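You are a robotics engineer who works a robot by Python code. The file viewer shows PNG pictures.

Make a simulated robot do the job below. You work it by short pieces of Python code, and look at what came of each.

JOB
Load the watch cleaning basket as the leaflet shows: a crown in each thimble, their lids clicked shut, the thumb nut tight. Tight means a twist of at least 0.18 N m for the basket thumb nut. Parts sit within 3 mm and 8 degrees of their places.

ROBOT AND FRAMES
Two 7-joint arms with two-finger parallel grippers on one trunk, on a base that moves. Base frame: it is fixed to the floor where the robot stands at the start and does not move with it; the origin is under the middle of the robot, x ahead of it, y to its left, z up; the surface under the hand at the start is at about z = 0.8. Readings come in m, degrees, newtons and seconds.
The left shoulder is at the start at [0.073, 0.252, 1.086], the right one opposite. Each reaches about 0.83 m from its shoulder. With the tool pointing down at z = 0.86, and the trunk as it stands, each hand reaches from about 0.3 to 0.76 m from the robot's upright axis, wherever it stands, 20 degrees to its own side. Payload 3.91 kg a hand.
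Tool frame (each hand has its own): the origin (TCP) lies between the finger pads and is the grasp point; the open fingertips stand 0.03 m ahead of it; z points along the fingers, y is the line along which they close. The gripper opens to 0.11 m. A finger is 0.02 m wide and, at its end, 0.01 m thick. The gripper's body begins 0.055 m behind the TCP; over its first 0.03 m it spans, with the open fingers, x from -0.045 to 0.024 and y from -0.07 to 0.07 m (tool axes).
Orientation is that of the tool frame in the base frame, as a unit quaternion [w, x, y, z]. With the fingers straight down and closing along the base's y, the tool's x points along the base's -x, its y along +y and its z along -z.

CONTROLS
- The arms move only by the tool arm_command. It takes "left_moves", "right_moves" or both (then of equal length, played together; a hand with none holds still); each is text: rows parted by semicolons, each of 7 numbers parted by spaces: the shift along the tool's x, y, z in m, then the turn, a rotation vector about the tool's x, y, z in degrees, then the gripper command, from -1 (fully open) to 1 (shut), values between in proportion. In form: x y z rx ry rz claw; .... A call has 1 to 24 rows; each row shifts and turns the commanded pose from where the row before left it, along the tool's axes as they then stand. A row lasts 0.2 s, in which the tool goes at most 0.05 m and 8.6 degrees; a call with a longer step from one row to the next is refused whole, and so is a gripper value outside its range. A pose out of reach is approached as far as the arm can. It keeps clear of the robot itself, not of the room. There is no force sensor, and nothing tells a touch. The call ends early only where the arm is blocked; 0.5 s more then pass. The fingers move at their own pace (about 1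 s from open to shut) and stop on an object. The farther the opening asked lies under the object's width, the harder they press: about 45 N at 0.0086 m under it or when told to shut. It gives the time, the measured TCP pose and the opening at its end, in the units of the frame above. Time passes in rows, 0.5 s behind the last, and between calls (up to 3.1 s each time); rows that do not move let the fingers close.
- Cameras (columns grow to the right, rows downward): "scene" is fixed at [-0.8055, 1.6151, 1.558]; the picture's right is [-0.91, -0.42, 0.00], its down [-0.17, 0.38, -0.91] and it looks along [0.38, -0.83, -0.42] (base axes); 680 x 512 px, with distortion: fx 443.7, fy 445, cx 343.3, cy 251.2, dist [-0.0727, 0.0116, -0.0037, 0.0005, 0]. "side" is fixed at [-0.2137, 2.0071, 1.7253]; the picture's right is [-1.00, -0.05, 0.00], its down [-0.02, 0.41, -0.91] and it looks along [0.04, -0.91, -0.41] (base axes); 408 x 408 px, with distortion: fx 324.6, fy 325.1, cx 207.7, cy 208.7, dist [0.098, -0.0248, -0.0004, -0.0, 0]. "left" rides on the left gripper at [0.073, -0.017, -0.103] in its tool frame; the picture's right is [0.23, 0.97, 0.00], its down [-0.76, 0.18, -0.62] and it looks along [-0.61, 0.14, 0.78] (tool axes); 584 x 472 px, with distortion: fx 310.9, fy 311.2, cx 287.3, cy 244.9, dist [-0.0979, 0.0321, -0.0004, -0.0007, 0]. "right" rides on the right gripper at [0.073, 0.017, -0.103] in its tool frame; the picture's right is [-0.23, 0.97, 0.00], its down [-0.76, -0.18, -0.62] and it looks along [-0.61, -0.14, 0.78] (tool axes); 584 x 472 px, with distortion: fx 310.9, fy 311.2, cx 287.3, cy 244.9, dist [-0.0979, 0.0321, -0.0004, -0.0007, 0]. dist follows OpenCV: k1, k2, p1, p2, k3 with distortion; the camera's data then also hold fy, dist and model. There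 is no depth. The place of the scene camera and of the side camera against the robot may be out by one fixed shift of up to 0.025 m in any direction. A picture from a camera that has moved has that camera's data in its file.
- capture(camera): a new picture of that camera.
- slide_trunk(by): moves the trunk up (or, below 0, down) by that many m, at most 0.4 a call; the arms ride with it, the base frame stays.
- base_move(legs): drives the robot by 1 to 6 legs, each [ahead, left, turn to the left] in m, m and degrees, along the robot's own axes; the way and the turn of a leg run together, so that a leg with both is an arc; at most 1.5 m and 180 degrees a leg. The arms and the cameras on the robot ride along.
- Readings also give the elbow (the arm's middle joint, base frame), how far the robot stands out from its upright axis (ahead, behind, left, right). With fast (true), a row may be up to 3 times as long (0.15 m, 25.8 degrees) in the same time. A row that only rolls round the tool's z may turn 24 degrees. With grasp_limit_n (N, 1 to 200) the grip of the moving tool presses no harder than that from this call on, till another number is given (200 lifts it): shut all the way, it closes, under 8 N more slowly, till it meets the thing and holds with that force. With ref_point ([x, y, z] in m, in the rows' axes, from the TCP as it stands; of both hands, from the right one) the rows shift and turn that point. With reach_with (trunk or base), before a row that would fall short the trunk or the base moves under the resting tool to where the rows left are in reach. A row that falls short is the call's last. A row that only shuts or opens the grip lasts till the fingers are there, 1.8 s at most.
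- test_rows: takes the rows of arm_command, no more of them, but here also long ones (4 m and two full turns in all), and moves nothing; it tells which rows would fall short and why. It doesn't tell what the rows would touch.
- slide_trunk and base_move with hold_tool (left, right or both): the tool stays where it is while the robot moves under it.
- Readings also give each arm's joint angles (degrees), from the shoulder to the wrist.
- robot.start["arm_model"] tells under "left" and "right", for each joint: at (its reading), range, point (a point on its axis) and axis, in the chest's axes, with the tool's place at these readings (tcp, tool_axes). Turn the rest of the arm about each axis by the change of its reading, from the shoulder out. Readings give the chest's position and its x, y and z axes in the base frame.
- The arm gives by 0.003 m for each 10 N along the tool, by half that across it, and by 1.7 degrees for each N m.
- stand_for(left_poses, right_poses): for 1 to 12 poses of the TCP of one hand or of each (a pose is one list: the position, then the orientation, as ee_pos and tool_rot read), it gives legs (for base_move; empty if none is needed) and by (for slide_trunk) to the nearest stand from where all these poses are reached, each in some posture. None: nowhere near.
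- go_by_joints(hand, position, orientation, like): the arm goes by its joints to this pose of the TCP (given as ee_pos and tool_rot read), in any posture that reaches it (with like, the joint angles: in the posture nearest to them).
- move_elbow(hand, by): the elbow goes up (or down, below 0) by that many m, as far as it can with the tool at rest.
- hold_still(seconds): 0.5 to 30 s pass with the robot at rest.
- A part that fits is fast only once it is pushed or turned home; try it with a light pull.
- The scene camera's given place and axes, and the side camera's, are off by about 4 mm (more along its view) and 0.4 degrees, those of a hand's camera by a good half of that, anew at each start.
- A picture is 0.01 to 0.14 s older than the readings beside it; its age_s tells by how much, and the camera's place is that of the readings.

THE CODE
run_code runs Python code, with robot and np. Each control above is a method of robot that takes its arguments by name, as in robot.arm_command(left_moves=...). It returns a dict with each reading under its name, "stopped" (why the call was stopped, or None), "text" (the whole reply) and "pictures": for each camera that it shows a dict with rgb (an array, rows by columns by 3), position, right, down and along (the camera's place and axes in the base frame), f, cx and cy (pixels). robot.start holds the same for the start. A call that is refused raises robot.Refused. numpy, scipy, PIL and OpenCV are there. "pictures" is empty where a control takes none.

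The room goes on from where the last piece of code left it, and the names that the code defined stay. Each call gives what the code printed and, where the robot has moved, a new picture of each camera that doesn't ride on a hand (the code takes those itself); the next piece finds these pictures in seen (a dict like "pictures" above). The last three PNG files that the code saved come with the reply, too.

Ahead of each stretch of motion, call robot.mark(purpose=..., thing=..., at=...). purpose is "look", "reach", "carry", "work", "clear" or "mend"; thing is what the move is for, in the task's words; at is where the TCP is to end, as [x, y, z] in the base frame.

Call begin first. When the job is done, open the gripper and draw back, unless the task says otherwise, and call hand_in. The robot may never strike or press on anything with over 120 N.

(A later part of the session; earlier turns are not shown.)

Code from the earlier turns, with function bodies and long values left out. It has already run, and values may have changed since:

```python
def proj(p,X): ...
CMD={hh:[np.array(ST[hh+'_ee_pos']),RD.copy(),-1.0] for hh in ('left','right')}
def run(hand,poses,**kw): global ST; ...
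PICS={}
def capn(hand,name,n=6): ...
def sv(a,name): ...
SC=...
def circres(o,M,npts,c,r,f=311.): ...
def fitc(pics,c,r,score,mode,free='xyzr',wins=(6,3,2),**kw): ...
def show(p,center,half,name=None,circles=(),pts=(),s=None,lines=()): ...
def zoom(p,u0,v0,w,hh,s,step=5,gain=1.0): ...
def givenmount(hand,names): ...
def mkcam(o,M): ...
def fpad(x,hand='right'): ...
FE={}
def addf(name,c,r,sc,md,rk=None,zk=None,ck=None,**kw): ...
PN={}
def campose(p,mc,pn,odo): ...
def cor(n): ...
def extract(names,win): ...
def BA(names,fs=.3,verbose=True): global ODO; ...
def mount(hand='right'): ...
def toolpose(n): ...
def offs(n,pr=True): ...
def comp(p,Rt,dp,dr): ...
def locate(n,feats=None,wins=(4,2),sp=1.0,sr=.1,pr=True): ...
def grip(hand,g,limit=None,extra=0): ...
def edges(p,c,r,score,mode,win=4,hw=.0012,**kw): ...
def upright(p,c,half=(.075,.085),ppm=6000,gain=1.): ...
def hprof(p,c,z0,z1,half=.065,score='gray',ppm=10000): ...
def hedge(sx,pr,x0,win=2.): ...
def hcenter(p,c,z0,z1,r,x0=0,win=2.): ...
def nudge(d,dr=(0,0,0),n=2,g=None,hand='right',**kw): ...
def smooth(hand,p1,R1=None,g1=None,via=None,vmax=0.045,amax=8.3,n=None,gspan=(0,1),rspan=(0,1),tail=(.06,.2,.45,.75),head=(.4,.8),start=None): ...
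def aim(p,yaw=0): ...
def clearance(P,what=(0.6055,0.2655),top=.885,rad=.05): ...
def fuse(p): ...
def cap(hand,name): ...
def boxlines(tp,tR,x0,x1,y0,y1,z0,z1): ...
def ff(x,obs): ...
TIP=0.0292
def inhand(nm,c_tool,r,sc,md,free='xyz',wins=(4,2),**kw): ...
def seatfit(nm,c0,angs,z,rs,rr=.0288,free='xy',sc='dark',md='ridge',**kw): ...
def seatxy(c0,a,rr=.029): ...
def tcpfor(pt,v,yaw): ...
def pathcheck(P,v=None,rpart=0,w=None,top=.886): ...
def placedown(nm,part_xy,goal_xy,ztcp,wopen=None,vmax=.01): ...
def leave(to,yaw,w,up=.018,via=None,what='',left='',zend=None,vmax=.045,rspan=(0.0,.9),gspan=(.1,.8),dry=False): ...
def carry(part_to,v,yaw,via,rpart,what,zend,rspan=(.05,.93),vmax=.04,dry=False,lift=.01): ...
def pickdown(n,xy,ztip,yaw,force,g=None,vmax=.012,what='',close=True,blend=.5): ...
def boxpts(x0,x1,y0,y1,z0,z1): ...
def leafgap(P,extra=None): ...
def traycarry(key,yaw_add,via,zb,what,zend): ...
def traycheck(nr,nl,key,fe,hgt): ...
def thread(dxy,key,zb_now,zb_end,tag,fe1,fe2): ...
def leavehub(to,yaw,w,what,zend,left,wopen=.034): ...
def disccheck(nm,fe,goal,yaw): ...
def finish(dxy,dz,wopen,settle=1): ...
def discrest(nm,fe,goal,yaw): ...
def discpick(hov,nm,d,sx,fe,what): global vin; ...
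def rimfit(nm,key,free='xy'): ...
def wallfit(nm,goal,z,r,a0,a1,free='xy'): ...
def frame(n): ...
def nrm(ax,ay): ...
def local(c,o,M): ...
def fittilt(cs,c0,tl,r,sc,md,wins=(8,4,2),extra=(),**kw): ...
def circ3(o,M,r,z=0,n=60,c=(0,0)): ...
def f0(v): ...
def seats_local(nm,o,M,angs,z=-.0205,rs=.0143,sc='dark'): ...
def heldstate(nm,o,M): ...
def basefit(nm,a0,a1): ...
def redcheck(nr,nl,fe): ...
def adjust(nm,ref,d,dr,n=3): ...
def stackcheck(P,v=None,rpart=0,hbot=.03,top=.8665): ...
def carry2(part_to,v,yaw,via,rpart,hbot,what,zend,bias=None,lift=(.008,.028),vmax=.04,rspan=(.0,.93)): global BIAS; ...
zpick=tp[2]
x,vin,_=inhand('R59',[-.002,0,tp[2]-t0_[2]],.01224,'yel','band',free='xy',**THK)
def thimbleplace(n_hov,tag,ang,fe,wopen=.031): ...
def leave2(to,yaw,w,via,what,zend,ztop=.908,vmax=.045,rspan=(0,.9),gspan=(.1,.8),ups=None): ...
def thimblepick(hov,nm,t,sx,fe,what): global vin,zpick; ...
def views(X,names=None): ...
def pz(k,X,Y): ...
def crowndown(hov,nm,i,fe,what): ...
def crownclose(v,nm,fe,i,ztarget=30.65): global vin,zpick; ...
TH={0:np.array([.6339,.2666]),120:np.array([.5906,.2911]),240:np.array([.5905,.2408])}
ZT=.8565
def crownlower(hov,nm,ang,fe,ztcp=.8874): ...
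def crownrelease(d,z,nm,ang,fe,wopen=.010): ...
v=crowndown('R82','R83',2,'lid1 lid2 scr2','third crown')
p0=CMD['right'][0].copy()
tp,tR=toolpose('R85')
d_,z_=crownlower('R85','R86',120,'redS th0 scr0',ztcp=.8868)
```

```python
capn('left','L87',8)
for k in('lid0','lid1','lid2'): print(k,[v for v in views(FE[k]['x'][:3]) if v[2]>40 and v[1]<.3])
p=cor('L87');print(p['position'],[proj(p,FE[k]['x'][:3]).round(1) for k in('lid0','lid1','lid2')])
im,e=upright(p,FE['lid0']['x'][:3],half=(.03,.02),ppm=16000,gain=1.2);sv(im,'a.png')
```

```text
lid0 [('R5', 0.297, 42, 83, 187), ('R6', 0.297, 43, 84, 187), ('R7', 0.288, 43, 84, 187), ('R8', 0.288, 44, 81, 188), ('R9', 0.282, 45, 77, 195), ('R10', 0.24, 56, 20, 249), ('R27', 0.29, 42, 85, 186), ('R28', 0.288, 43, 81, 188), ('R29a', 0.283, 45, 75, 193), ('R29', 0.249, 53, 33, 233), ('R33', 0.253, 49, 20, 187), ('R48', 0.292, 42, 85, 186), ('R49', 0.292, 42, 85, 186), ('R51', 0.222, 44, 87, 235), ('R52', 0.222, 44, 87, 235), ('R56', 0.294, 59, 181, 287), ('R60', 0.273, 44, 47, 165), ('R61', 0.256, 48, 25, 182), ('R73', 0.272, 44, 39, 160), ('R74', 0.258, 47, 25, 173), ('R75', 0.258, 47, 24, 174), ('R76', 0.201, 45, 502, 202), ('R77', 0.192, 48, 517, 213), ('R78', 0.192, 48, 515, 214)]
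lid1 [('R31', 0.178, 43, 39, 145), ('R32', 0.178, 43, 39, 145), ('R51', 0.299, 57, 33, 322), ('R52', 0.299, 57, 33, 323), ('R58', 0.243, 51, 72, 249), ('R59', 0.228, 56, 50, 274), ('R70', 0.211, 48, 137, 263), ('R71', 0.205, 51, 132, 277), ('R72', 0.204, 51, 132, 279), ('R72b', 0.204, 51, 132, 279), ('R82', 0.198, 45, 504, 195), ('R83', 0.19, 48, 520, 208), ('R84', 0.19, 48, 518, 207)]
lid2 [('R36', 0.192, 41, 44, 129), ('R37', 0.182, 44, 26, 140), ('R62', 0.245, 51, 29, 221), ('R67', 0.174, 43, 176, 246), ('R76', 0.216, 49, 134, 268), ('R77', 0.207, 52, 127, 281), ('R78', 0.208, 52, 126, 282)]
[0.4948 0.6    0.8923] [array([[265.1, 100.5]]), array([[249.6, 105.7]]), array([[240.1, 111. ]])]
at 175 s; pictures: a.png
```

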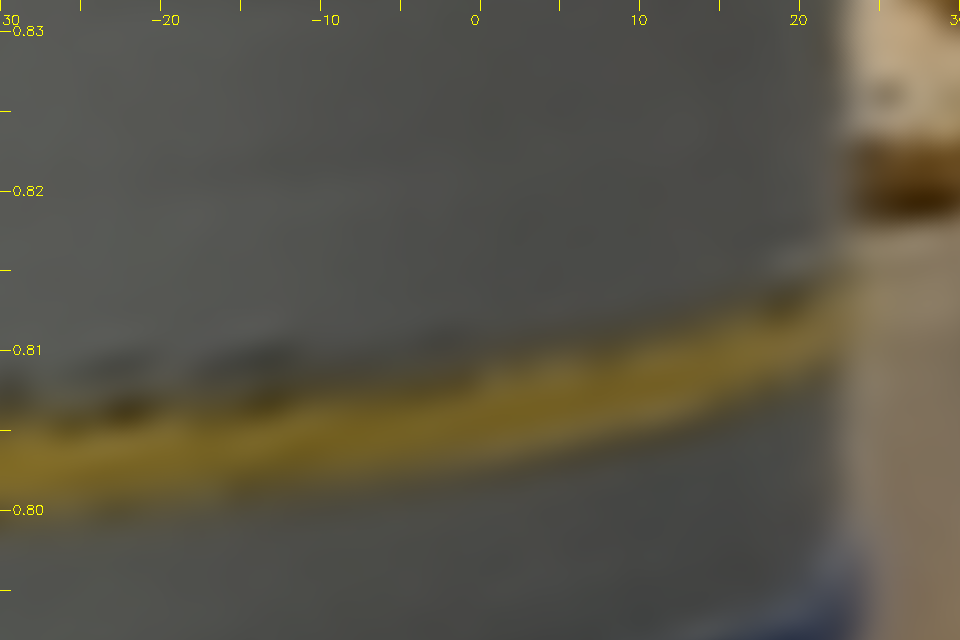

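```python
for n in PICS:
    if n.startswith('L'):
        try:
            p=cor(n);print(n,p['position'].round(3),end='; ')
        except Exception as e: pass
p=cor('L87');ims=[]
for k in('lid1','lid2'):
    im,e=upright(p,FE[k]['x'][:3],half=(.025,.016),ppm=10000,gain=1.2);ims.append(im)
row2=[]
for n,k in(('R59','lid1'),('R78','lid2')):
    p=cor(n);u,v=proj(p,FE[k]['x'][:3])[0];row2.append(zoom(p,int(u)-25,int(v)-28,50,50,10,gain=1.3))
sv(np.vstack([np.hstack(ims),np.hstack(row2)]),'a.png')
ims=[]
for n,k in(('R59','lid1'),('R78','lid2'),('R56','lid0'),('R72','lid1')):
    p=cor(n);c_=FE[k]['x'][:3].copy();d=c_-p['position'];d[2]=0;d/=np.linalg.norm(d)
    im,e=upright(p,c_-d*.0135,half=(.025,.016),ppm=10000,gain=1.4);ims.append(im)
sv(np.vstack([np.hstack(ims[:2]),np.hstack(ims[2:])]),'b.png')
```

```text
L0 [0.405 0.171 1.18 ]; L1 [0.442 0.424 1.206]; L2 [0.493 0.601 0.891]; L3 [0.494 0.6   0.893]; L4 [0.494 0.6   0.893]; L5 [0.495 0.6   0.893]; L6 [0.495 0.6   0.893]; L7 [0.495 0.6   0.893]; L8 [0.495 0.6   0.893]; L9 [0.495 0.6   0.893]; L10 [0.494 0.6   0.893]; L11 [0.494 0.6   0.893]; L24 [0.494 0.599 0.892]; L25 [0.495 0.599 0.892]; L27 [0.495 0.599 0.892]; L28 [0.495 0.6   0.892]; L29 [0.495 0.6   0.892]; L32 [0.495 0.6   0.892]; L46 [0.495 0.6   0.892]; L48 [0.495 0.6   0.892]; L49 [0.495 0.6   0.892]; L50 [0.495 0.6   0.892]; L53 [0.495 0.6   0.892]; L54 [0.495 0.6   0.892]; L56 [0.495 0.6   0.892]; L58 [0.495 0.6   0.892]; L70 [0.495 0.6   0.892]; L71 [0.495 0.6   0.892]; L72 [0.495 0.6   0.892]; L73 [0.495 0.6   0.892]; L79 [0.495 0.6   0.892]; L85 [0.495 0.6   0.892]; L87 [0.495 0.6   0.892];
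at 175 s; pictures: a.png, b.png
```

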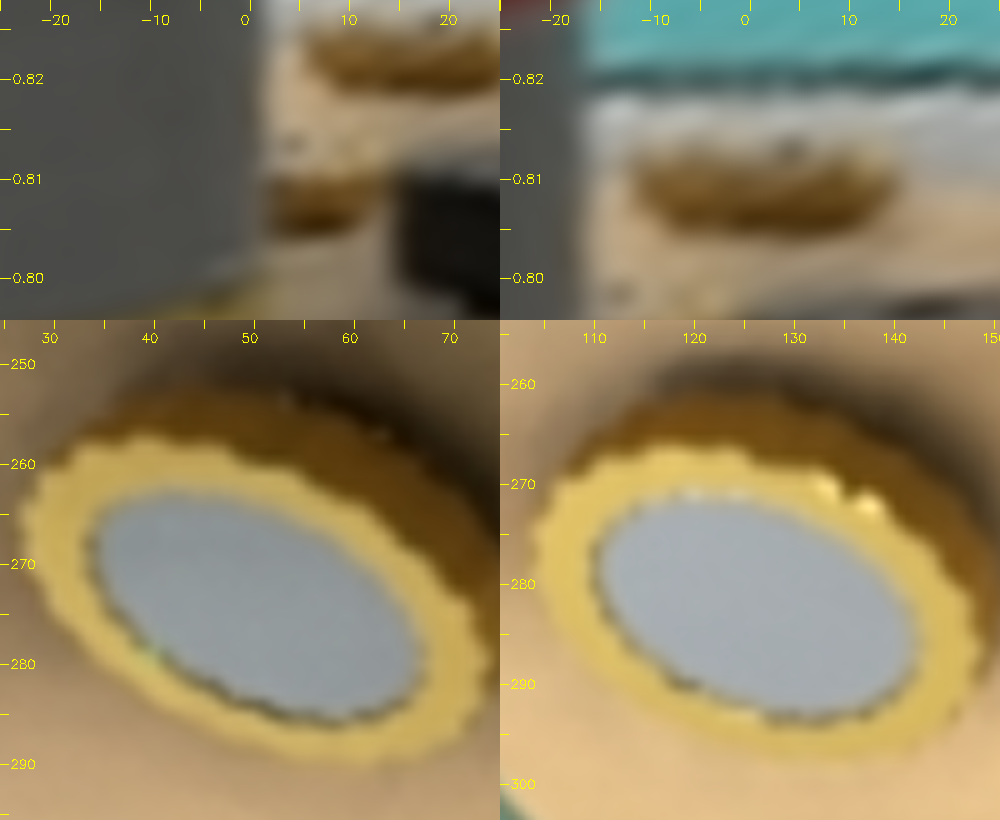

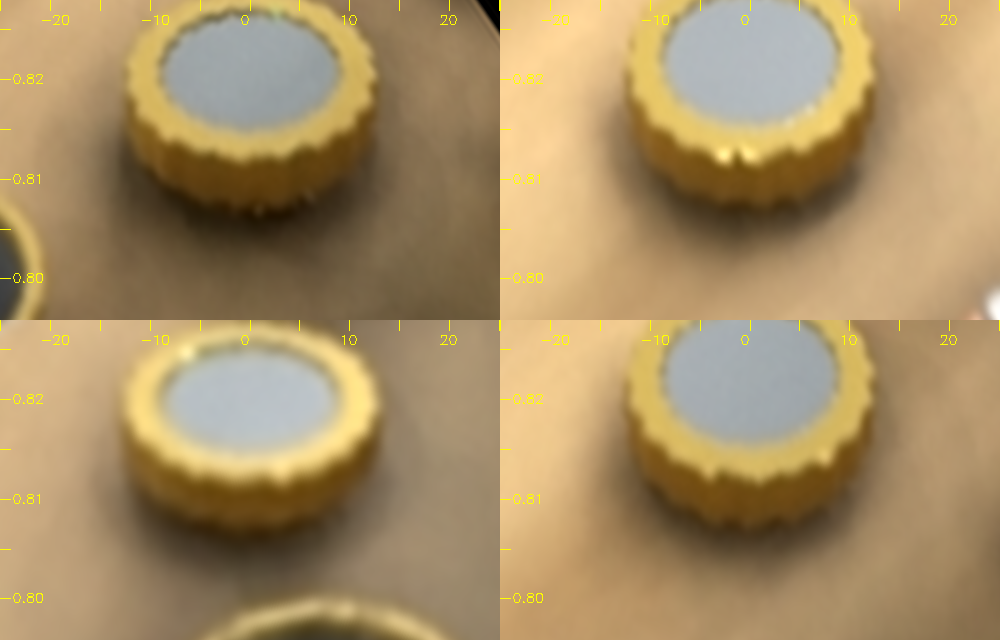

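```python
l0=FE['lid0']['x'].copy();print(FE['lid0'])
r=leave2([l0[0]-.0015,l0[1],.853],0,.036,[[.590,.285,.95],[.605,.11,.935]],'first lid',.837,ztop=.912,ups=(.007,.025),gspan=(.25,.75))
capn('right','R88',4);locate('R88','lid0 lid1 scr0 scr1')
show(cor('R88'),(292,236),236,'a.png',s=2,circles=[l0])
```

```text
{'x': array([0.6065, 0.0958, 0.8119, 0.0096]), 'sc': 'yel', 'md': 'in', 'rk': 'lid', 'zk': 'lid', 'ck': 'lid0', 'kw': {'n': 36}}
rows 13 least gap to spindle mm 4.8
least height over the rim mm 26.7
least gap to leaflet mm 30.4
[[0.592, 0.287, 0.895], [0.592, 0.287, 0.913], [0.592, 0.274, 0.926], [0.594, 0.246, 0.932], [0.596, 0.218, 0.931], [0.598, 0.19, 0.926], [0.6, 0.163, 0.918], [0.602, 0.137, 0.906], [0.604, 0.115, 0.889], [0.604, 0.102, 0.872], [0.605, 0.097, 0.861], [0.605, 0.095, 0.855], [0.605, 0.095, 0.853]]
right t=177.5 pos [0.6054 0.0945 0.8522] err mm [ 0.9 -0.6 -1.3] rot err [ 0.28  0.   -0.15] w 0.0359 stopped None q [118.1, 30.6, -95.3, 116.4, -94.9, 84.8, -93.9]
R88 pn [ 0.09  1.06 -0.19 -0.09 -0.03  0.14] sd [0.13 0.15 0.08 0.04 0.05 0.02] {'lid0': (36, 0.12), 'lid1': (36, 0.09), 'scr0': (15, 0.1), 'scr1': (16, 0.1)}
R88 tool [0.6054 0.0961 0.8525] minus cmd [ 0.86  0.98 -1.04] rot [ 0.26 -0.07 -0.08] minus ee [-0.03  1.59  0.26]
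at 177 s; pictures: scene, side, a.png
```

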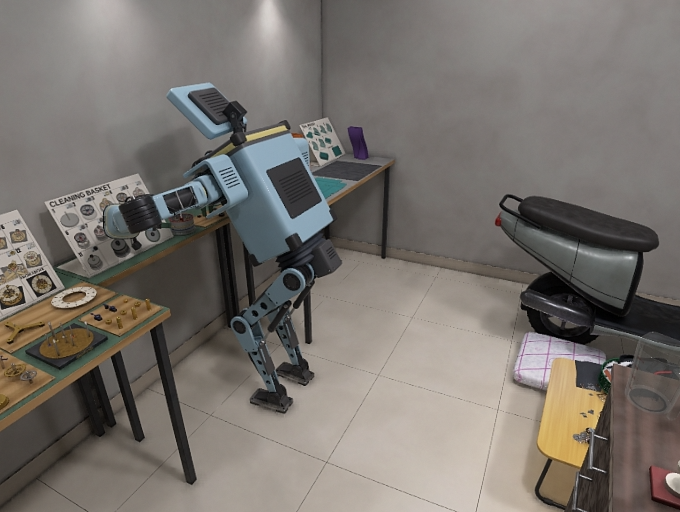

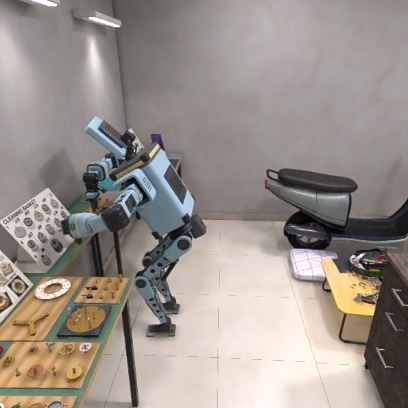

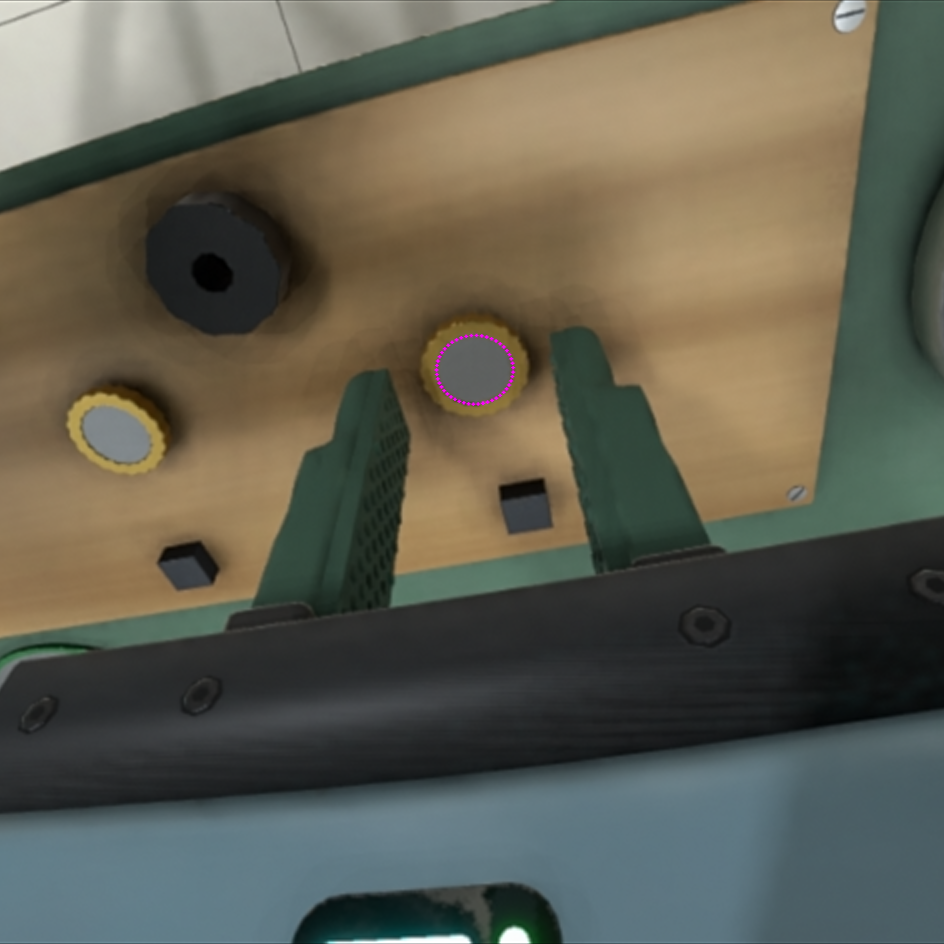

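```python
LK=dict(n=36)
def lidpick(hov,nm,l,sx,fe,what,zin=.0251,force=30):
    global vin,zpick
    r=pickdown(hov,[l[0]+sx,l[1]],l[2]+zin-TIP,0,force,what=what,close=False,blend=.15,vmax=.009)
    capn('right',nm,3);locate(nm,fe);tp,tR=toolpose(nm);v=tR.T@(l[:3]-tp);print('lid top in tool',(v*1000).round(2))
    p,Rm,g=CMD['right'];d=np.r_[0,v[1] if abs(v[1])>.0008 else 0,zin-v[2] if abs(zin-v[2])>.0005 else 0]
    P=[(p+d,Rm,g)]*2 if np.abs(d).max()>0 else []
    r=run('right',P+[(p+d,Rm,1.0)],grasp_limit_n=force)
    capn('right',nm+'b',4);locate(nm+'b',[k for k in fe.split() if np.abs(FE[k]['x'][:2]-l[:2]).max()>.001]);tp,tR=toolpose(nm+'b');zpick=tp[2]
    x,vin,E=inhand(nm+'b',[sx,0,tp[2]-l[2]],l[3],'yel','in',free='xy',**LK)
    inhand(nm+'b',vin,l[3],'yel','in',free='xyz',**LK)
    show(cor(nm+'b'),(292,200),60,'a.png',s=8,circles=[x],pts=E)
lidpick('R88','R89',l0,-.0015,'lid0 lid1 scr0 scr1','first lid')
```

```text
right t=178.3 pos [0.6058 0.0944 0.8364] err mm [ 1.6 -0.5 -1.6] rot err [ 0.38 -0.04 -0.11] w 0.0359 stopped None q [116.6, 30.6, -96.4, 115.9, -96.8, 83.8, -94.1]
R89 pn [-0.28  0.79  0.42  0.01 -0.03  0.03] sd [0.21 0.14 0.08 0.04 0.09 0.02] {'lid0': (36, 0.16), 'lid1': (36, 0.08), 'scr0': (13, 0.1)}
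R89 tool [0.6057 0.0951 0.8368] minus cmd [ 1.5   0.21 -1.16] rot [ 0.32 -0.06 -0.1 ] minus ee [-0.09  0.67  0.44]
lid top in tool [-0.8   0.66 24.91]
right t=179.3 pos [0.6059 0.0946 0.8364] err mm [ 1.7 -0.3 -1.6] rot err [ 0.04 -0.27 -0.11] w 0.0255 stopped None q [116.7, 30.4, -96.5, 116.0, -97.0, 84.0, -93.8]
R89b pn [ 0.1   0.36 -0.21  0.01  0.01  0.01] sd [0.22 0.3  0.11 0.08 0.1  0.03] {'lid1': (36, 0.06), 'scr0': (13, 0.12)}
R89b tool [0.6057 0.0952 0.8368] minus cmd [ 1.53  0.31 -1.2 ] rot [ 0.04 -0.29 -0.11] minus ee [-0.16  0.58  0.4 ]
R89b part [0.6067 0.0951 0.8119 0.0096] pts 26 rms 0.15 in tool mm [-0.87 -0.04 24.86]
R89b part [0.6065 0.0951 0.8123 0.0096] pts 26 rms 0.16 in tool mm [-0.69  0.02 24.53]
at 179 s; pictures: scene, side, a.png
```

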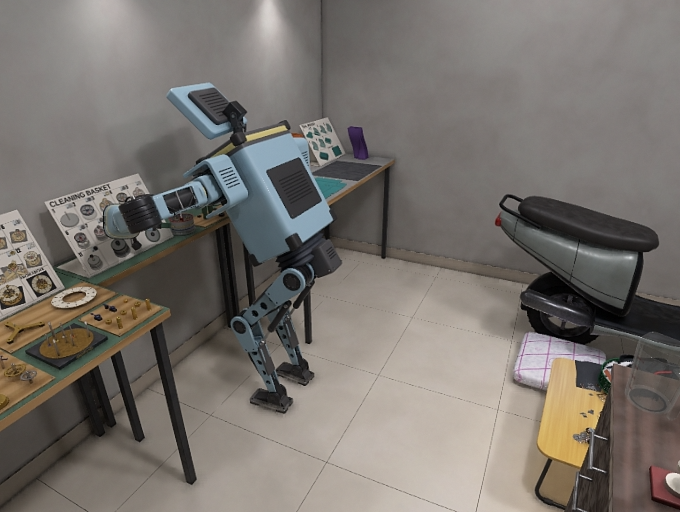

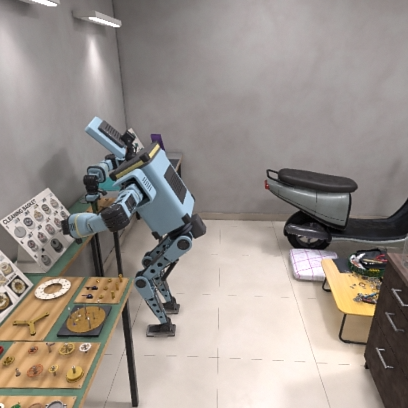

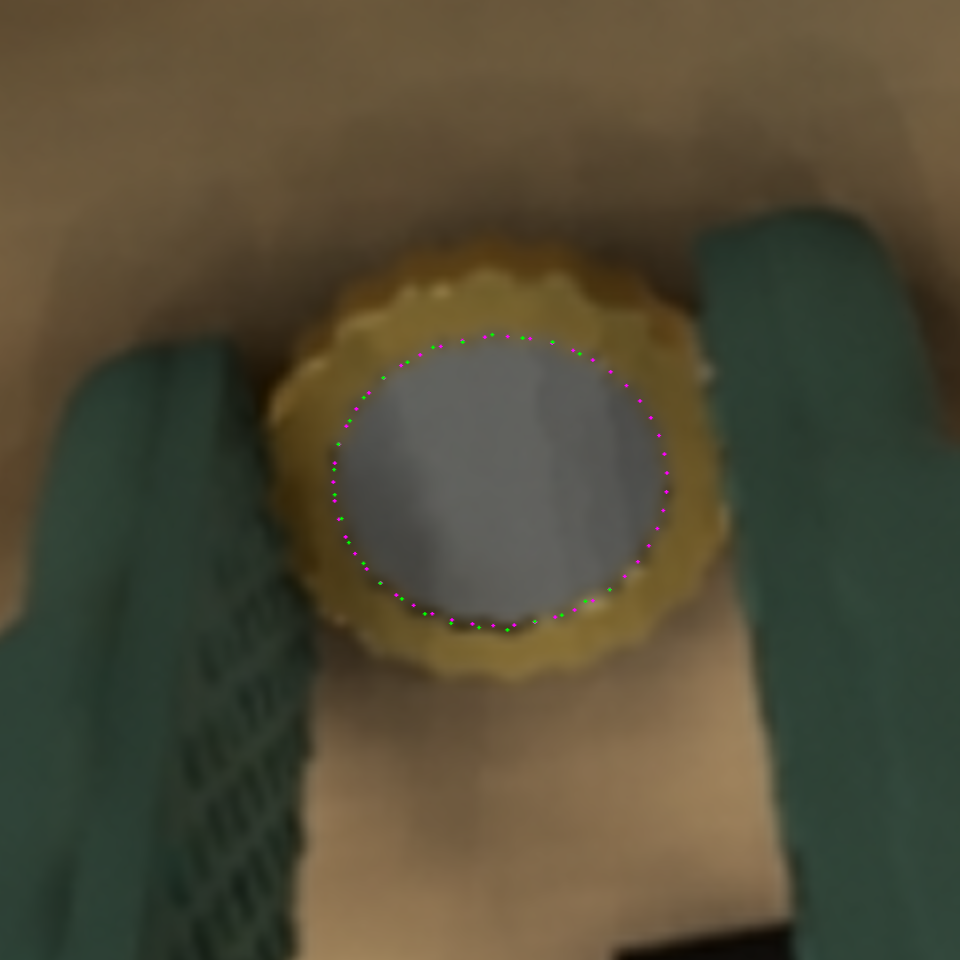

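```python
p0=CMD['right'][0].copy()
r=carry2(np.r_[TH[0],.881],vin,0,[p0+[0,.005,.09],[.640,.20,.93],[.636,.268,.925]],.0137,.033,'first lid',.886,vmax=.035,bias=(.0013,.0015,-.0009))
capn('right','R90',4);locate('R90','redS th120 th240 scr0 scr1')
capn('left','L90',6)
x,v_,E=inhand('R90',vin,.00964,'yel','in',free='xy',**LK)
o=fitc([cor('R90')],FE['th0']['x'][:3],.01224,'yel','band',free='xy',wins=(3,2),n=72,hw=.0008,a0=110,a1=250);print('thimble',o[0],len(o[1][0]),o[2])
show(cor('R90'),(292,150),120,'a.png',s=4,circles=[FE[f'th{a_}']['x'] for a_ in(0,120,240)],pts=o[1])
im,e=upright(cor('L90'),x[:3],half=(.035,.025),ppm=14000,gain=1.3);sv(im,'b.png')
```

```text
rows 11 least gap to spindle mm 9.9
least height over the rim mm 19.9
least gap to leaflet mm 21.3
[[0.604, 0.095, 0.846], [0.604, 0.095, 0.866], [0.606, 0.102, 0.888], [0.613, 0.127, 0.908], [0.621, 0.158, 0.918], [0.627, 0.19, 0.923], [0.632, 0.223, 0.923], [0.634, 0.248, 0.919], [0.633, 0.261, 0.914], [0.632, 0.265, 0.909], [0.632, 0.265, 0.907]]
right t=181.8 pos [0.6309 0.2657 0.9074] err mm [-0.8  0.6  0.6] rot err [-0.06 -0.23 -0.15] w 0.0255 stopped None q [124.2, 1.0, -91.4, 88.5, -86.9, 88.9, -92.6]
R90 pn [ 1.39  0.49  0.24 -0.04  0.15 -0.19] sd [0.13 0.15 0.12 0.05 0.04 0.03] {'redS': (51, 0.59), 'th120': (36, 0.14), 'th240': (35, 2.07), 'scr0': (24, 0.07), 'scr1': (24, 0.17)}
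R90 tool [0.6321 0.2656 0.9073] minus cmd [0.34 0.47 0.58] rot [-0.06  0.09 -0.3 ] minus ee [ 1.17 -0.09 -0.06]
R90 part [0.6329 0.2655 0.8825 0.0096] pts 26 rms 0.2 in tool mm [-0.88 -0.04 24.86]
thimble [0.6342 0.266  0.8565 0.0122] 71 0.20194571027185512
at 182 s; pictures: scene, side, a.png, b.png
```

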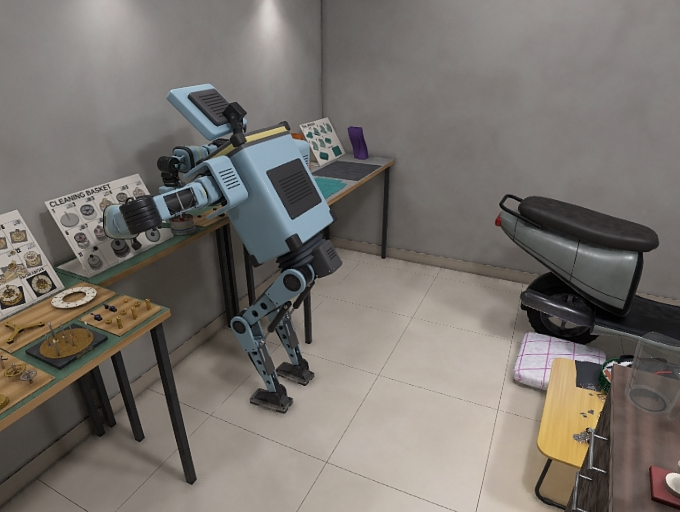

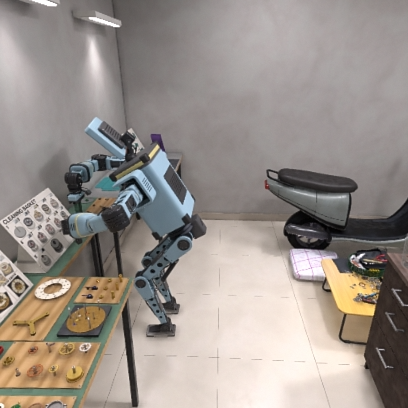

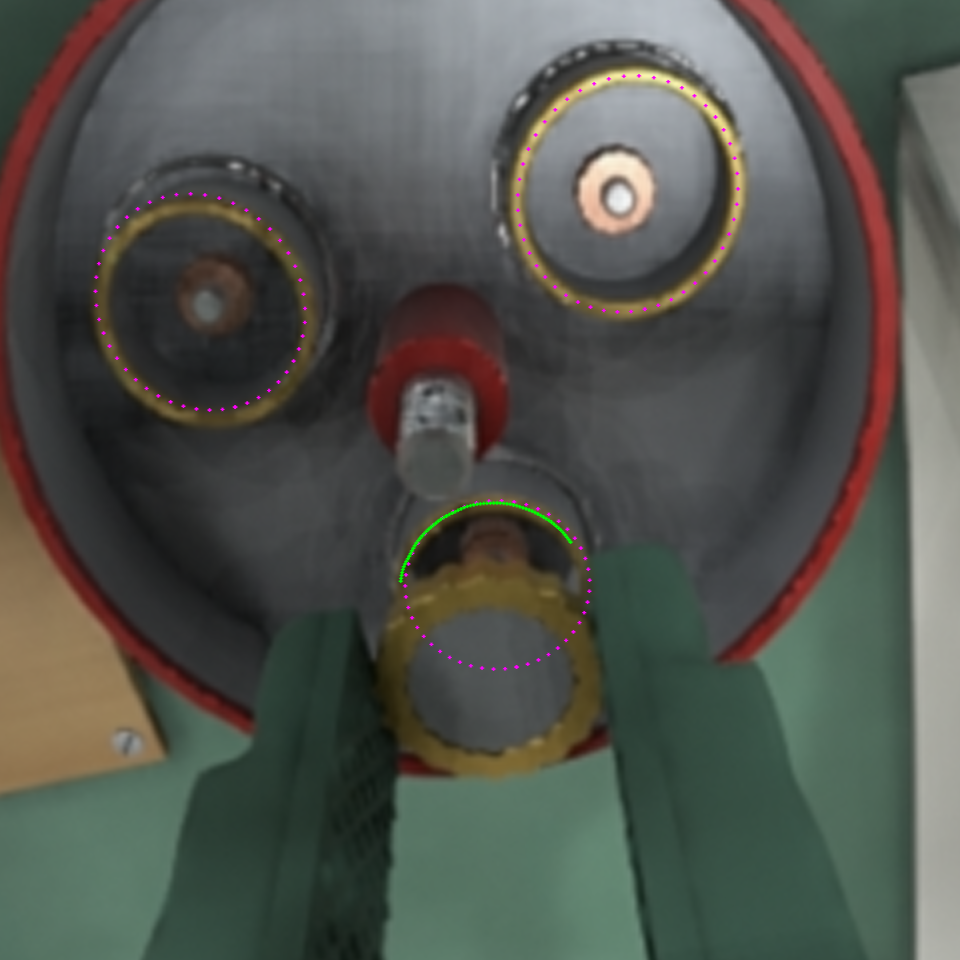

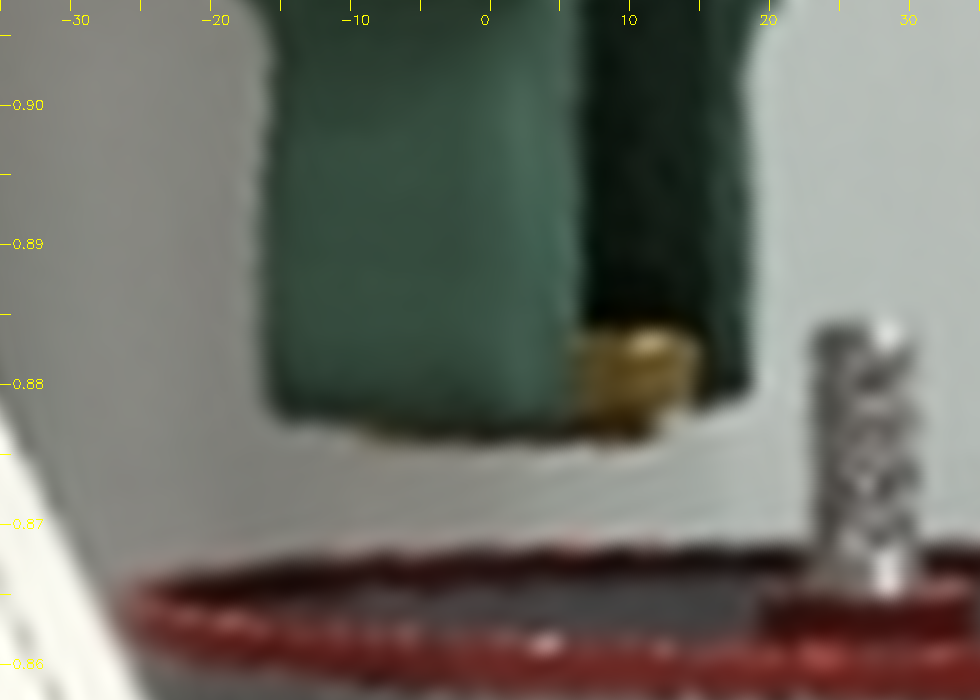

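```python
def thfit(n,a_,**kw):
    k=dict(n=72,hw=.0008);k.update(kw)
    o=fitc([cor(n)],FE[f'th{a_}']['x'][:3],.01224,'yel','band',free='xy',wins=(4,2),**k);return o[0][:2],len(o[1][0]),round(o[2],2)
for n in('R73','R90'):
    PN0=PN[n].copy()
    for fe in('scr0 scr1','redS','redS scr0 scr1'):
        locate(n,fe,pr=False);f=FE['redS'];o=fitc([cor(n)],f['x'][:3],f['x'][3],f['sc'],f['md'],free='xy',wins=(4,2),**f['kw'])
        print(n,fe,PN[n].round(2),'red',o[0][:2].round(4),round(o[2],2),[ (thfit(n,a_,**({'a0':110,'a1':250} if a_==0 else {}))) for a_ in(0,120,240)])
```

```text
R73 scr0 scr1 [ 0.42 -0.8  -0.34 -0.02 -0.01  0.03] red [0.605  0.2659] 0.27 [(array([0.6337, 0.2666]), 72, np.float64(0.07)), (array([0.5904, 0.2909]), 72, np.float64(0.07)), (array([0.5903, 0.2407]), 72, np.float64(0.18))]
R73 redS [ 0.63 -0.75 -0.58  0.01 -0.02 -0.  ] red [0.6052 0.266 ] 0.18 [(array([0.6338, 0.2667]), 72, np.float64(0.07)), (array([0.5906, 0.2911]), 72, np.float64(0.14)), (array([0.5905, 0.2409]), 72, np.float64(0.26))]
R73 redS scr0 scr1 [ 0.91 -0.3  -0.49 -0.15  0.1  -0.03] red [0.6052 0.266 ] 0.19 [(array([0.6338, 0.2667]), 72, np.float64(0.06)), (array([0.5906, 0.2911]), 72, np.float64(0.15)), (array([0.5905, 0.2409]), 72, np.float64(0.2))]
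R90 scr0 scr1 [ 0.38  0.13 -0.01  0.01 -0.05 -0.04] red [0.6051 0.2658] 0.45 [(array([0.6337, 0.2659]), 71, np.float64(0.21)), (array([0.59  , 0.2909]), 72, np.float64(0.07)), (array([0.5914, 0.2407]), 72, np.float64(0.17))]
R90 redS [ 0.56  0.23 -0.42  0.02 -0.03  0.  ] red [0.6052 0.266 ] 0.21 [(array([0.6337, 0.2662]), 70, np.float64(0.21)), (array([0.59  , 0.2911]), 72, np.float64(0.16)), (array([0.5915, 0.241 ]), 72, np.float64(0.28))]
R90 redS scr0 scr1 [ 0.7   0.78 -0.3  -0.17  0.02 -0.07] red [0.6052 0.266 ] 0.27 [(array([0.6337, 0.2661]), 70, np.float64(0.21)), (array([0.5901, 0.2911]), 72, np.float64(0.15)), (array([0.5915, 0.241 ]), 72, np.float64(0.2))]
at 182 s; pictures: none, as the robot has not moved
```

```python
TH={0:np.array([.6337,.2661]),120:np.array([.5901,.2911]),240:np.array([.5915,.2410])}
for a_ in TH: FE[f'th{a_}']['x'][:3]=np.r_[TH[a_],ZT]
locate('R90','redS th120 th240 scr0 scr1');print('th0',thfit('R90',0,a0=110,a1=250))
for a_ in(120,240):
    p=cor('R90');o=fitc([p],np.r_[TH[a_],.8483],.0047,'red' if 'red' in SC else 'yel','out',free='xy',wins=(5,3),n=36);print('crown',a_,o[0],len(o[1][0]),round(o[2],2),((o[0][:2]-TH[a_])*1000).round(2))
def lidlower(hov,nm,ang,fe,gap=.0014):
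    tp,tR=toolpose(hov);xm=tp+tR@vin
    r=placedown(hov,xm[:2]*.9+TH[ang]*.1,TH[ang],ZT+gap+.0076+vin[2])
    capn('right',nm,5);locate(nm,fe);x,v_,E=inhand(nm,vin,.00964,'yel','in',free='xy',**LK);tp,tR=toolpose(nm)
    d=(TH[ang]-x[:2])*1000;print('to go',d.round(2),'plug over rim mm',round((x[2]-.0076-ZT)*1000,2),'tilt',np.degrees(tR[:2,2]).round(2))
    a=show(cor(nm),(292,190),55,None,s=9,circles=[FE[f'th{ang}']['x'],x]);sv(a*1.4,'a.png');return d,x[2]
d_,z_=lidlower('R90','R91',0,'redS th120 th240 scr0 scr1')
```

```text
R90 pn [ 0.7   0.77 -0.21 -0.16  0.02 -0.08] sd [0.11 0.12 0.09 0.04 0.04 0.03] {'redS': (51, 0.22), 'th120': (36, 0.08), 'th240': (36, 0.14), 'scr0': (24, 0.07), 'scr1': (24, 0.13)}
R90 tool [0.6316 0.2658 0.9071] minus cmd [-0.08  0.69  0.32] rot [-0.18 -0.04 -0.19] minus ee [ 0.75  0.13 -0.32]
th0 (array([0.6337, 0.2661]), 70, np.float64(0.21))
crown 120 [0.5906 0.2905 0.8483 0.0047] 36 0.34 [ 0.52 -0.6 ]
crown 240 [0.5911 0.2409 0.8483 0.0047] 36 0.47 [-0.42 -0.14]
right t=182.7 pos [0.6325 0.2666 0.89  ] err mm [-0.3  1.1 -0. ] rot err [-0.06 -0.23 -0.15] w 0.0255 stopped None q [122.6, 0.7, -92.6, 88.0, -88.4, 87.6, -92.8]
R91 pn [ 0.58  0.6  -0.5  -0.18  0.1  -0.05] sd [0.09 0.09 0.08 0.03 0.03 0.02] {'redS': (49, 0.22), 'th120': (36, 0.11), 'th240': (36, 0.13), 'scr0': (24, 0.12), 'scr1': (24, 0.07)}
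R91 tool [0.6332 0.2669 0.8895] minus cmd [ 0.46  1.38 -0.52] rot [-0.22 -0.09 -0.19] minus ee [ 0.74  0.29 -0.48]
R91 part [0.6342 0.2667 0.8647 0.0096] pts 26 rms 0.25 in tool mm [-0.89 -0.05 24.86]
to go [-0.47 -0.62] plug over rim mm 0.56 tilt [ 0.09 -0.28]
at 183 s; pictures: scene, side, a.png
```

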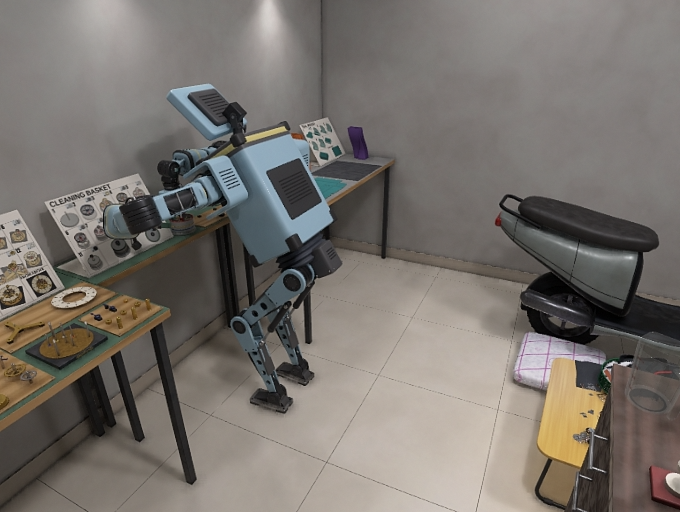

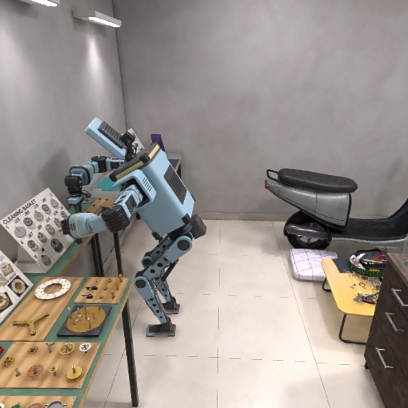

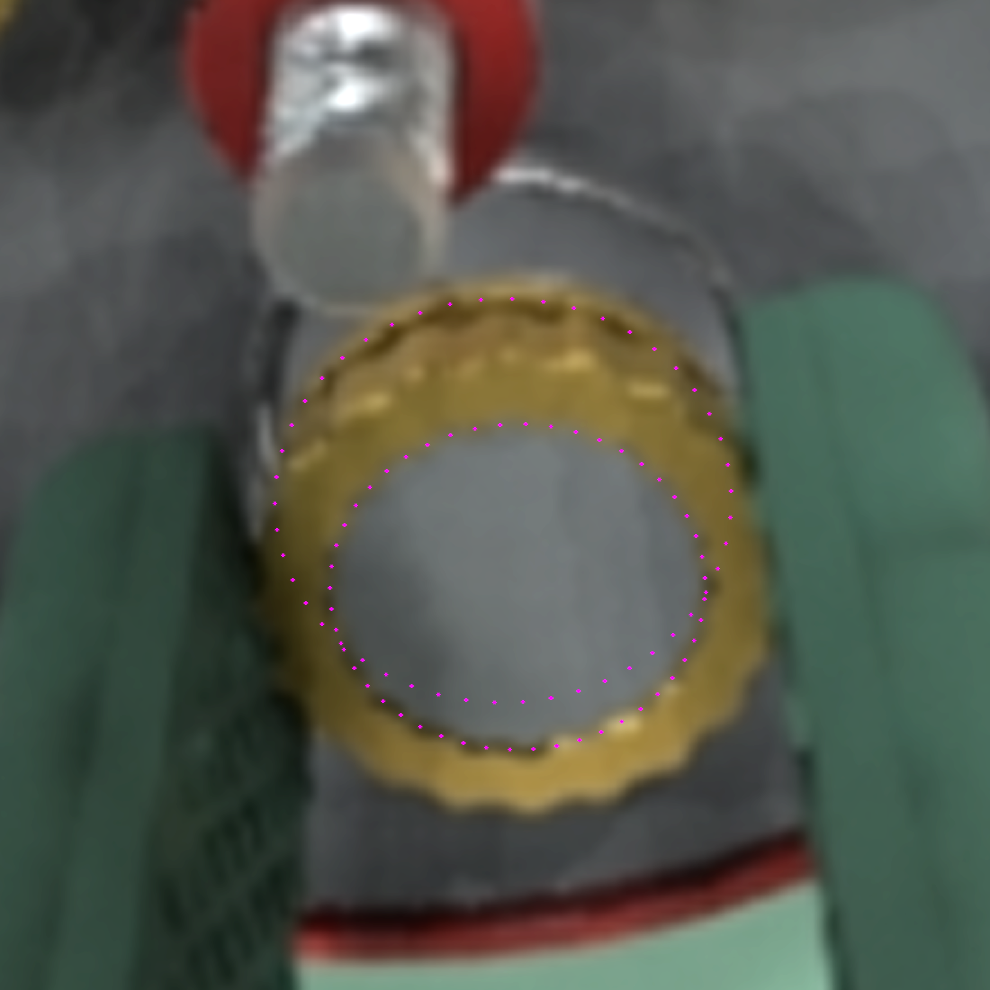

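```python
def lidmeas(nm,ang,fe,name='a.png'):
    capn('right',nm,5);locate(nm,fe);x,v_,E=inhand(nm,vin,.00964,'yel','in',free='xy',**LK);x2,v2,_=inhand(nm,vin,.00964,'yel','in',free='xyz',**LK);tp,tR=toolpose(nm)
    print('lid top over rim mm',round((x[2]-ZT)*1000,2),round((x2[2]-ZT)*1000,2),'off',((x[:2]-TH[ang])*1000).round(2),'cmd z',CMD['right'][0][2].round(4),'tilt',np.degrees(tR[:2,2]).round(2))
    a=show(cor(nm),(292,190),55,None,s=9);sv(a*1.4,name);return x
def lidin(d,z,extra=.0004):
    p,Rm,g=CMD['right'];p1=p+np.r_[d,0]/1000;dz=ZT+.0051-z-extra
    return run('right',[(p1,Rm,g),(p1,Rm,g),(p1+[0,0,dz*.35],Rm,g),(p1+[0,0,dz*.7],Rm,g),(p1+[0,0,dz],Rm,g)])
r=lidin(d_,z_)
x=lidmeas('R92',0,'redS th120 th240 scr0 scr1')
```

```text
right t=183.9 pos [0.6317 0.2661 0.8883] err mm [-0.6  1.2  1.7] rot err [-0.06 -0.23 -0.15] w 0.0255 stopped None q [122.4, 0.9, -92.8, 88.3, -88.6, 87.4, -92.7]
R92 pn [ 0.83  0.42 -0.47 -0.15  0.15 -0.01] sd [0.08 0.09 0.08 0.03 0.03 0.02] {'redS': (49, 0.23), 'th120': (36, 0.13), 'th240': (36, 0.14), 'scr0': (24, 0.07), 'scr1': (24, 0.08)}
R92 tool [0.6325 0.266  0.8874] minus cmd [0.21 1.06 0.79] rot [-0.2  -0.09 -0.21] minus ee [ 0.82 -0.15 -0.93]
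R92 part [0.6335 0.2658 0.8625 0.0096] pts 26 rms 0.2 in tool mm [-0.89 -0.03 24.86]
R92 part [0.6334 0.2658 0.8626 0.0096] pts 26 rms 0.2 in tool mm [-0.83 -0.01 24.75]
lid top over rim mm 6.01 6.12 off [-0.25 -0.29] cmd z 0.8866 tilt [ 0.09 -0.25]
at 184 s; pictures: scene, side, a.png
```

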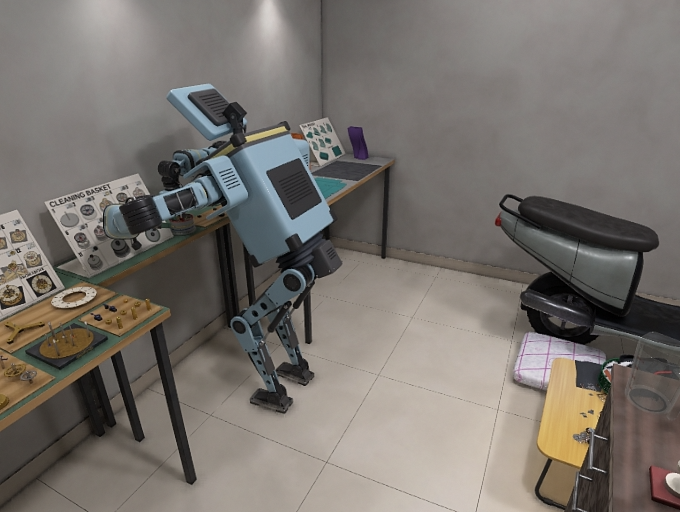

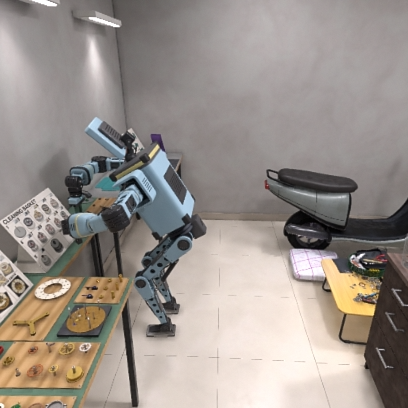

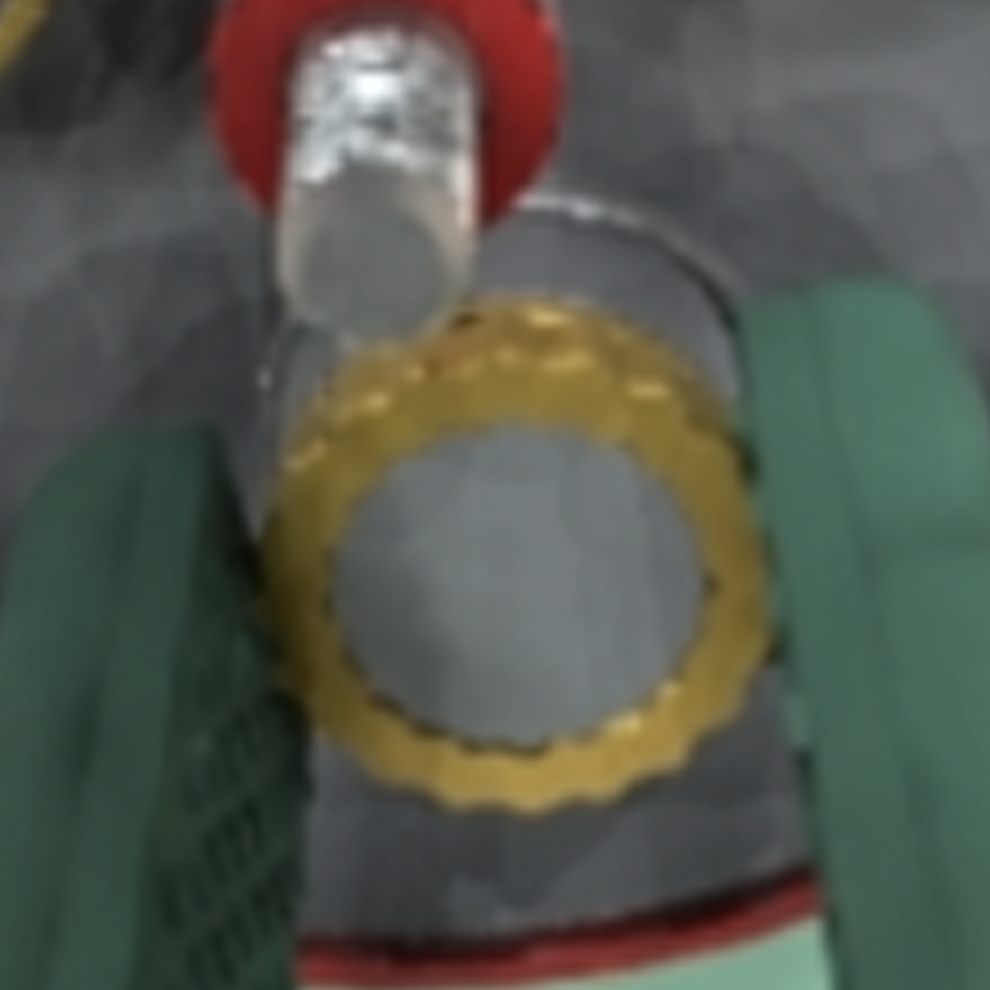

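```python
p,Rm,g=CMD['right'];pseat=p.copy()
robot.mark(purpose='work',thing='first lid',at=[.6325,.266,.8862])
r=run('right',[(p+[0,0,-dz],Rm,g) for dz in(.0018,.0038,.0055)])
x=lidmeas('R93',0,'redS th120 th240 scr0 scr1')
```

```text
right t=184.8 pos [0.6315 0.2656 0.8858] err mm [-0.8  0.7  4.7] rot err [-0.06 -0.34 -0.26] w 0.0256 stopped None q [122.3, 0.8, -92.9, 88.2, -88.8, 87.2, -92.6]
R93 pn [ 1.17  0.5   0.01 -0.23  0.11  0.02] sd [0.08 0.09 0.07 0.03 0.03 0.02] {'redS': (49, 0.24), 'th120': (36, 0.11), 'th240': (36, 0.16), 'scr0': (24, 0.1), 'scr1': (24, 0.08)}
R93 tool [0.6326 0.2659 0.886 ] minus cmd [0.24 1.05 4.92] rot [-0.14 -0.27 -0.26] minus ee [1.05 0.34 0.19]
R93 part [0.6338 0.2658 0.8611 0.0096] pts 26 rms 0.23 in tool mm [-1.17 -0.09 24.86]
R93 part [0.6332 0.266  0.8623 0.0096] pts 26 rms 0.15 in tool mm [-0.54  0.13 23.71]
lid top over rim mm 4.64 5.79 off [ 0.14 -0.33] cmd z 0.8811 tilt [ 0.28 -0.19]
at 185 s; pictures: scene, side, a.png
```

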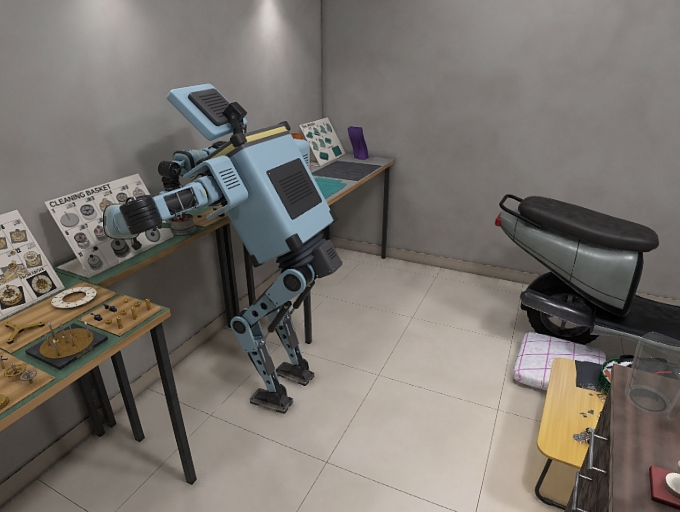

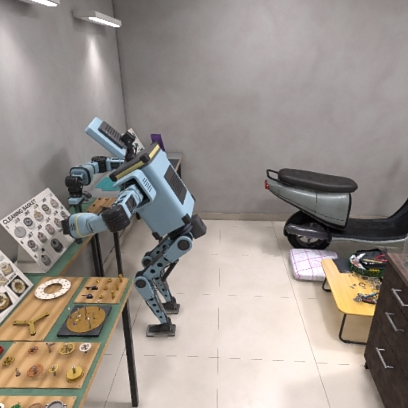

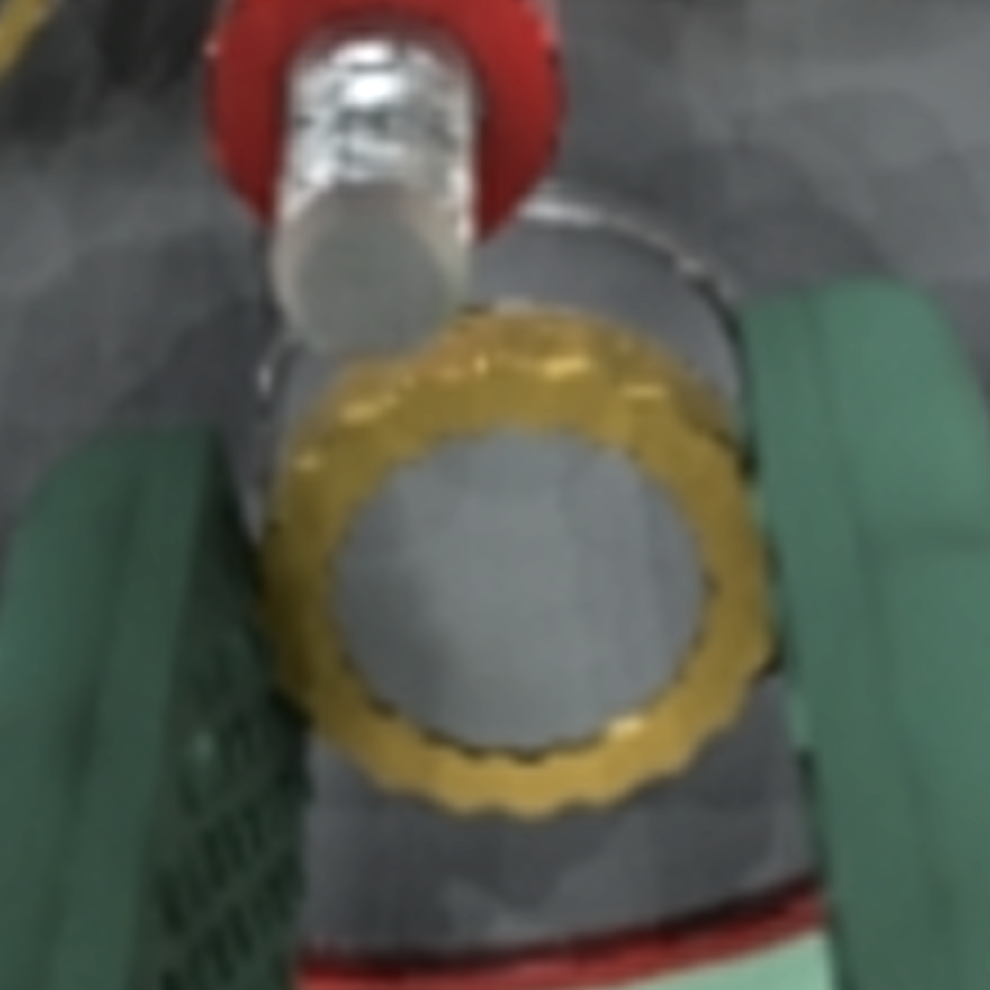

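```python
p,Rm,g=CMD['right'];zneutral=.8860+.0005
r=run('right',[(np.r_[p[:2],z],Rm,g) for z in(zneutral-.0015,zneutral+.001,zneutral+.0024)])
x=lidmeas('R94',0,'redS th120 th240 scr0 scr1')
ims=[show(cor(n),(294,170),30,None,s=8)*1.4 for n in('R91','R92','R93','R94')]
sv(np.vstack([np.hstack(ims[:2]),np.hstack(ims[2:])]),'b.png')
```

```text
right t=185.8 pos [0.6337 0.2652 0.889 ] err mm [1.4 0.3 0.1] rot err [-0.06 -0.23 -0.15] w 0.0255 stopped None q [122.5, 0.9, -92.6, 88.1, -88.5, 87.6, -92.8]
R94 pn [ 0.34  0.27 -0.17 -0.17  0.15  0.03] sd [0.09 0.09 0.07 0.03 0.03 0.02] {'redS': (48, 0.18), 'th120': (36, 0.11), 'th240': (36, 0.15), 'scr0': (24, 0.09), 'scr1': (24, 0.08)}
R94 tool [0.6336 0.2656 0.8887] minus cmd [ 1.29  0.69 -0.21] rot [-0.2  -0.09 -0.25] minus ee [-0.1   0.38 -0.31]
R94 part [0.635  0.2653 0.8638 0.0096] pts 26 rms 0.24 in tool mm [-1.33 -0.13 24.86]
R94 part [0.6345 0.2655 0.8647 0.0096] pts 26 rms 0.24 in tool mm [-0.87  0.03 24.02]
lid top over rim mm 7.34 8.18 off [ 1.27 -0.76] cmd z 0.8889 tilt [ 0.09 -0.25]
at 186 s; pictures: scene, side, a.png, b.png
```

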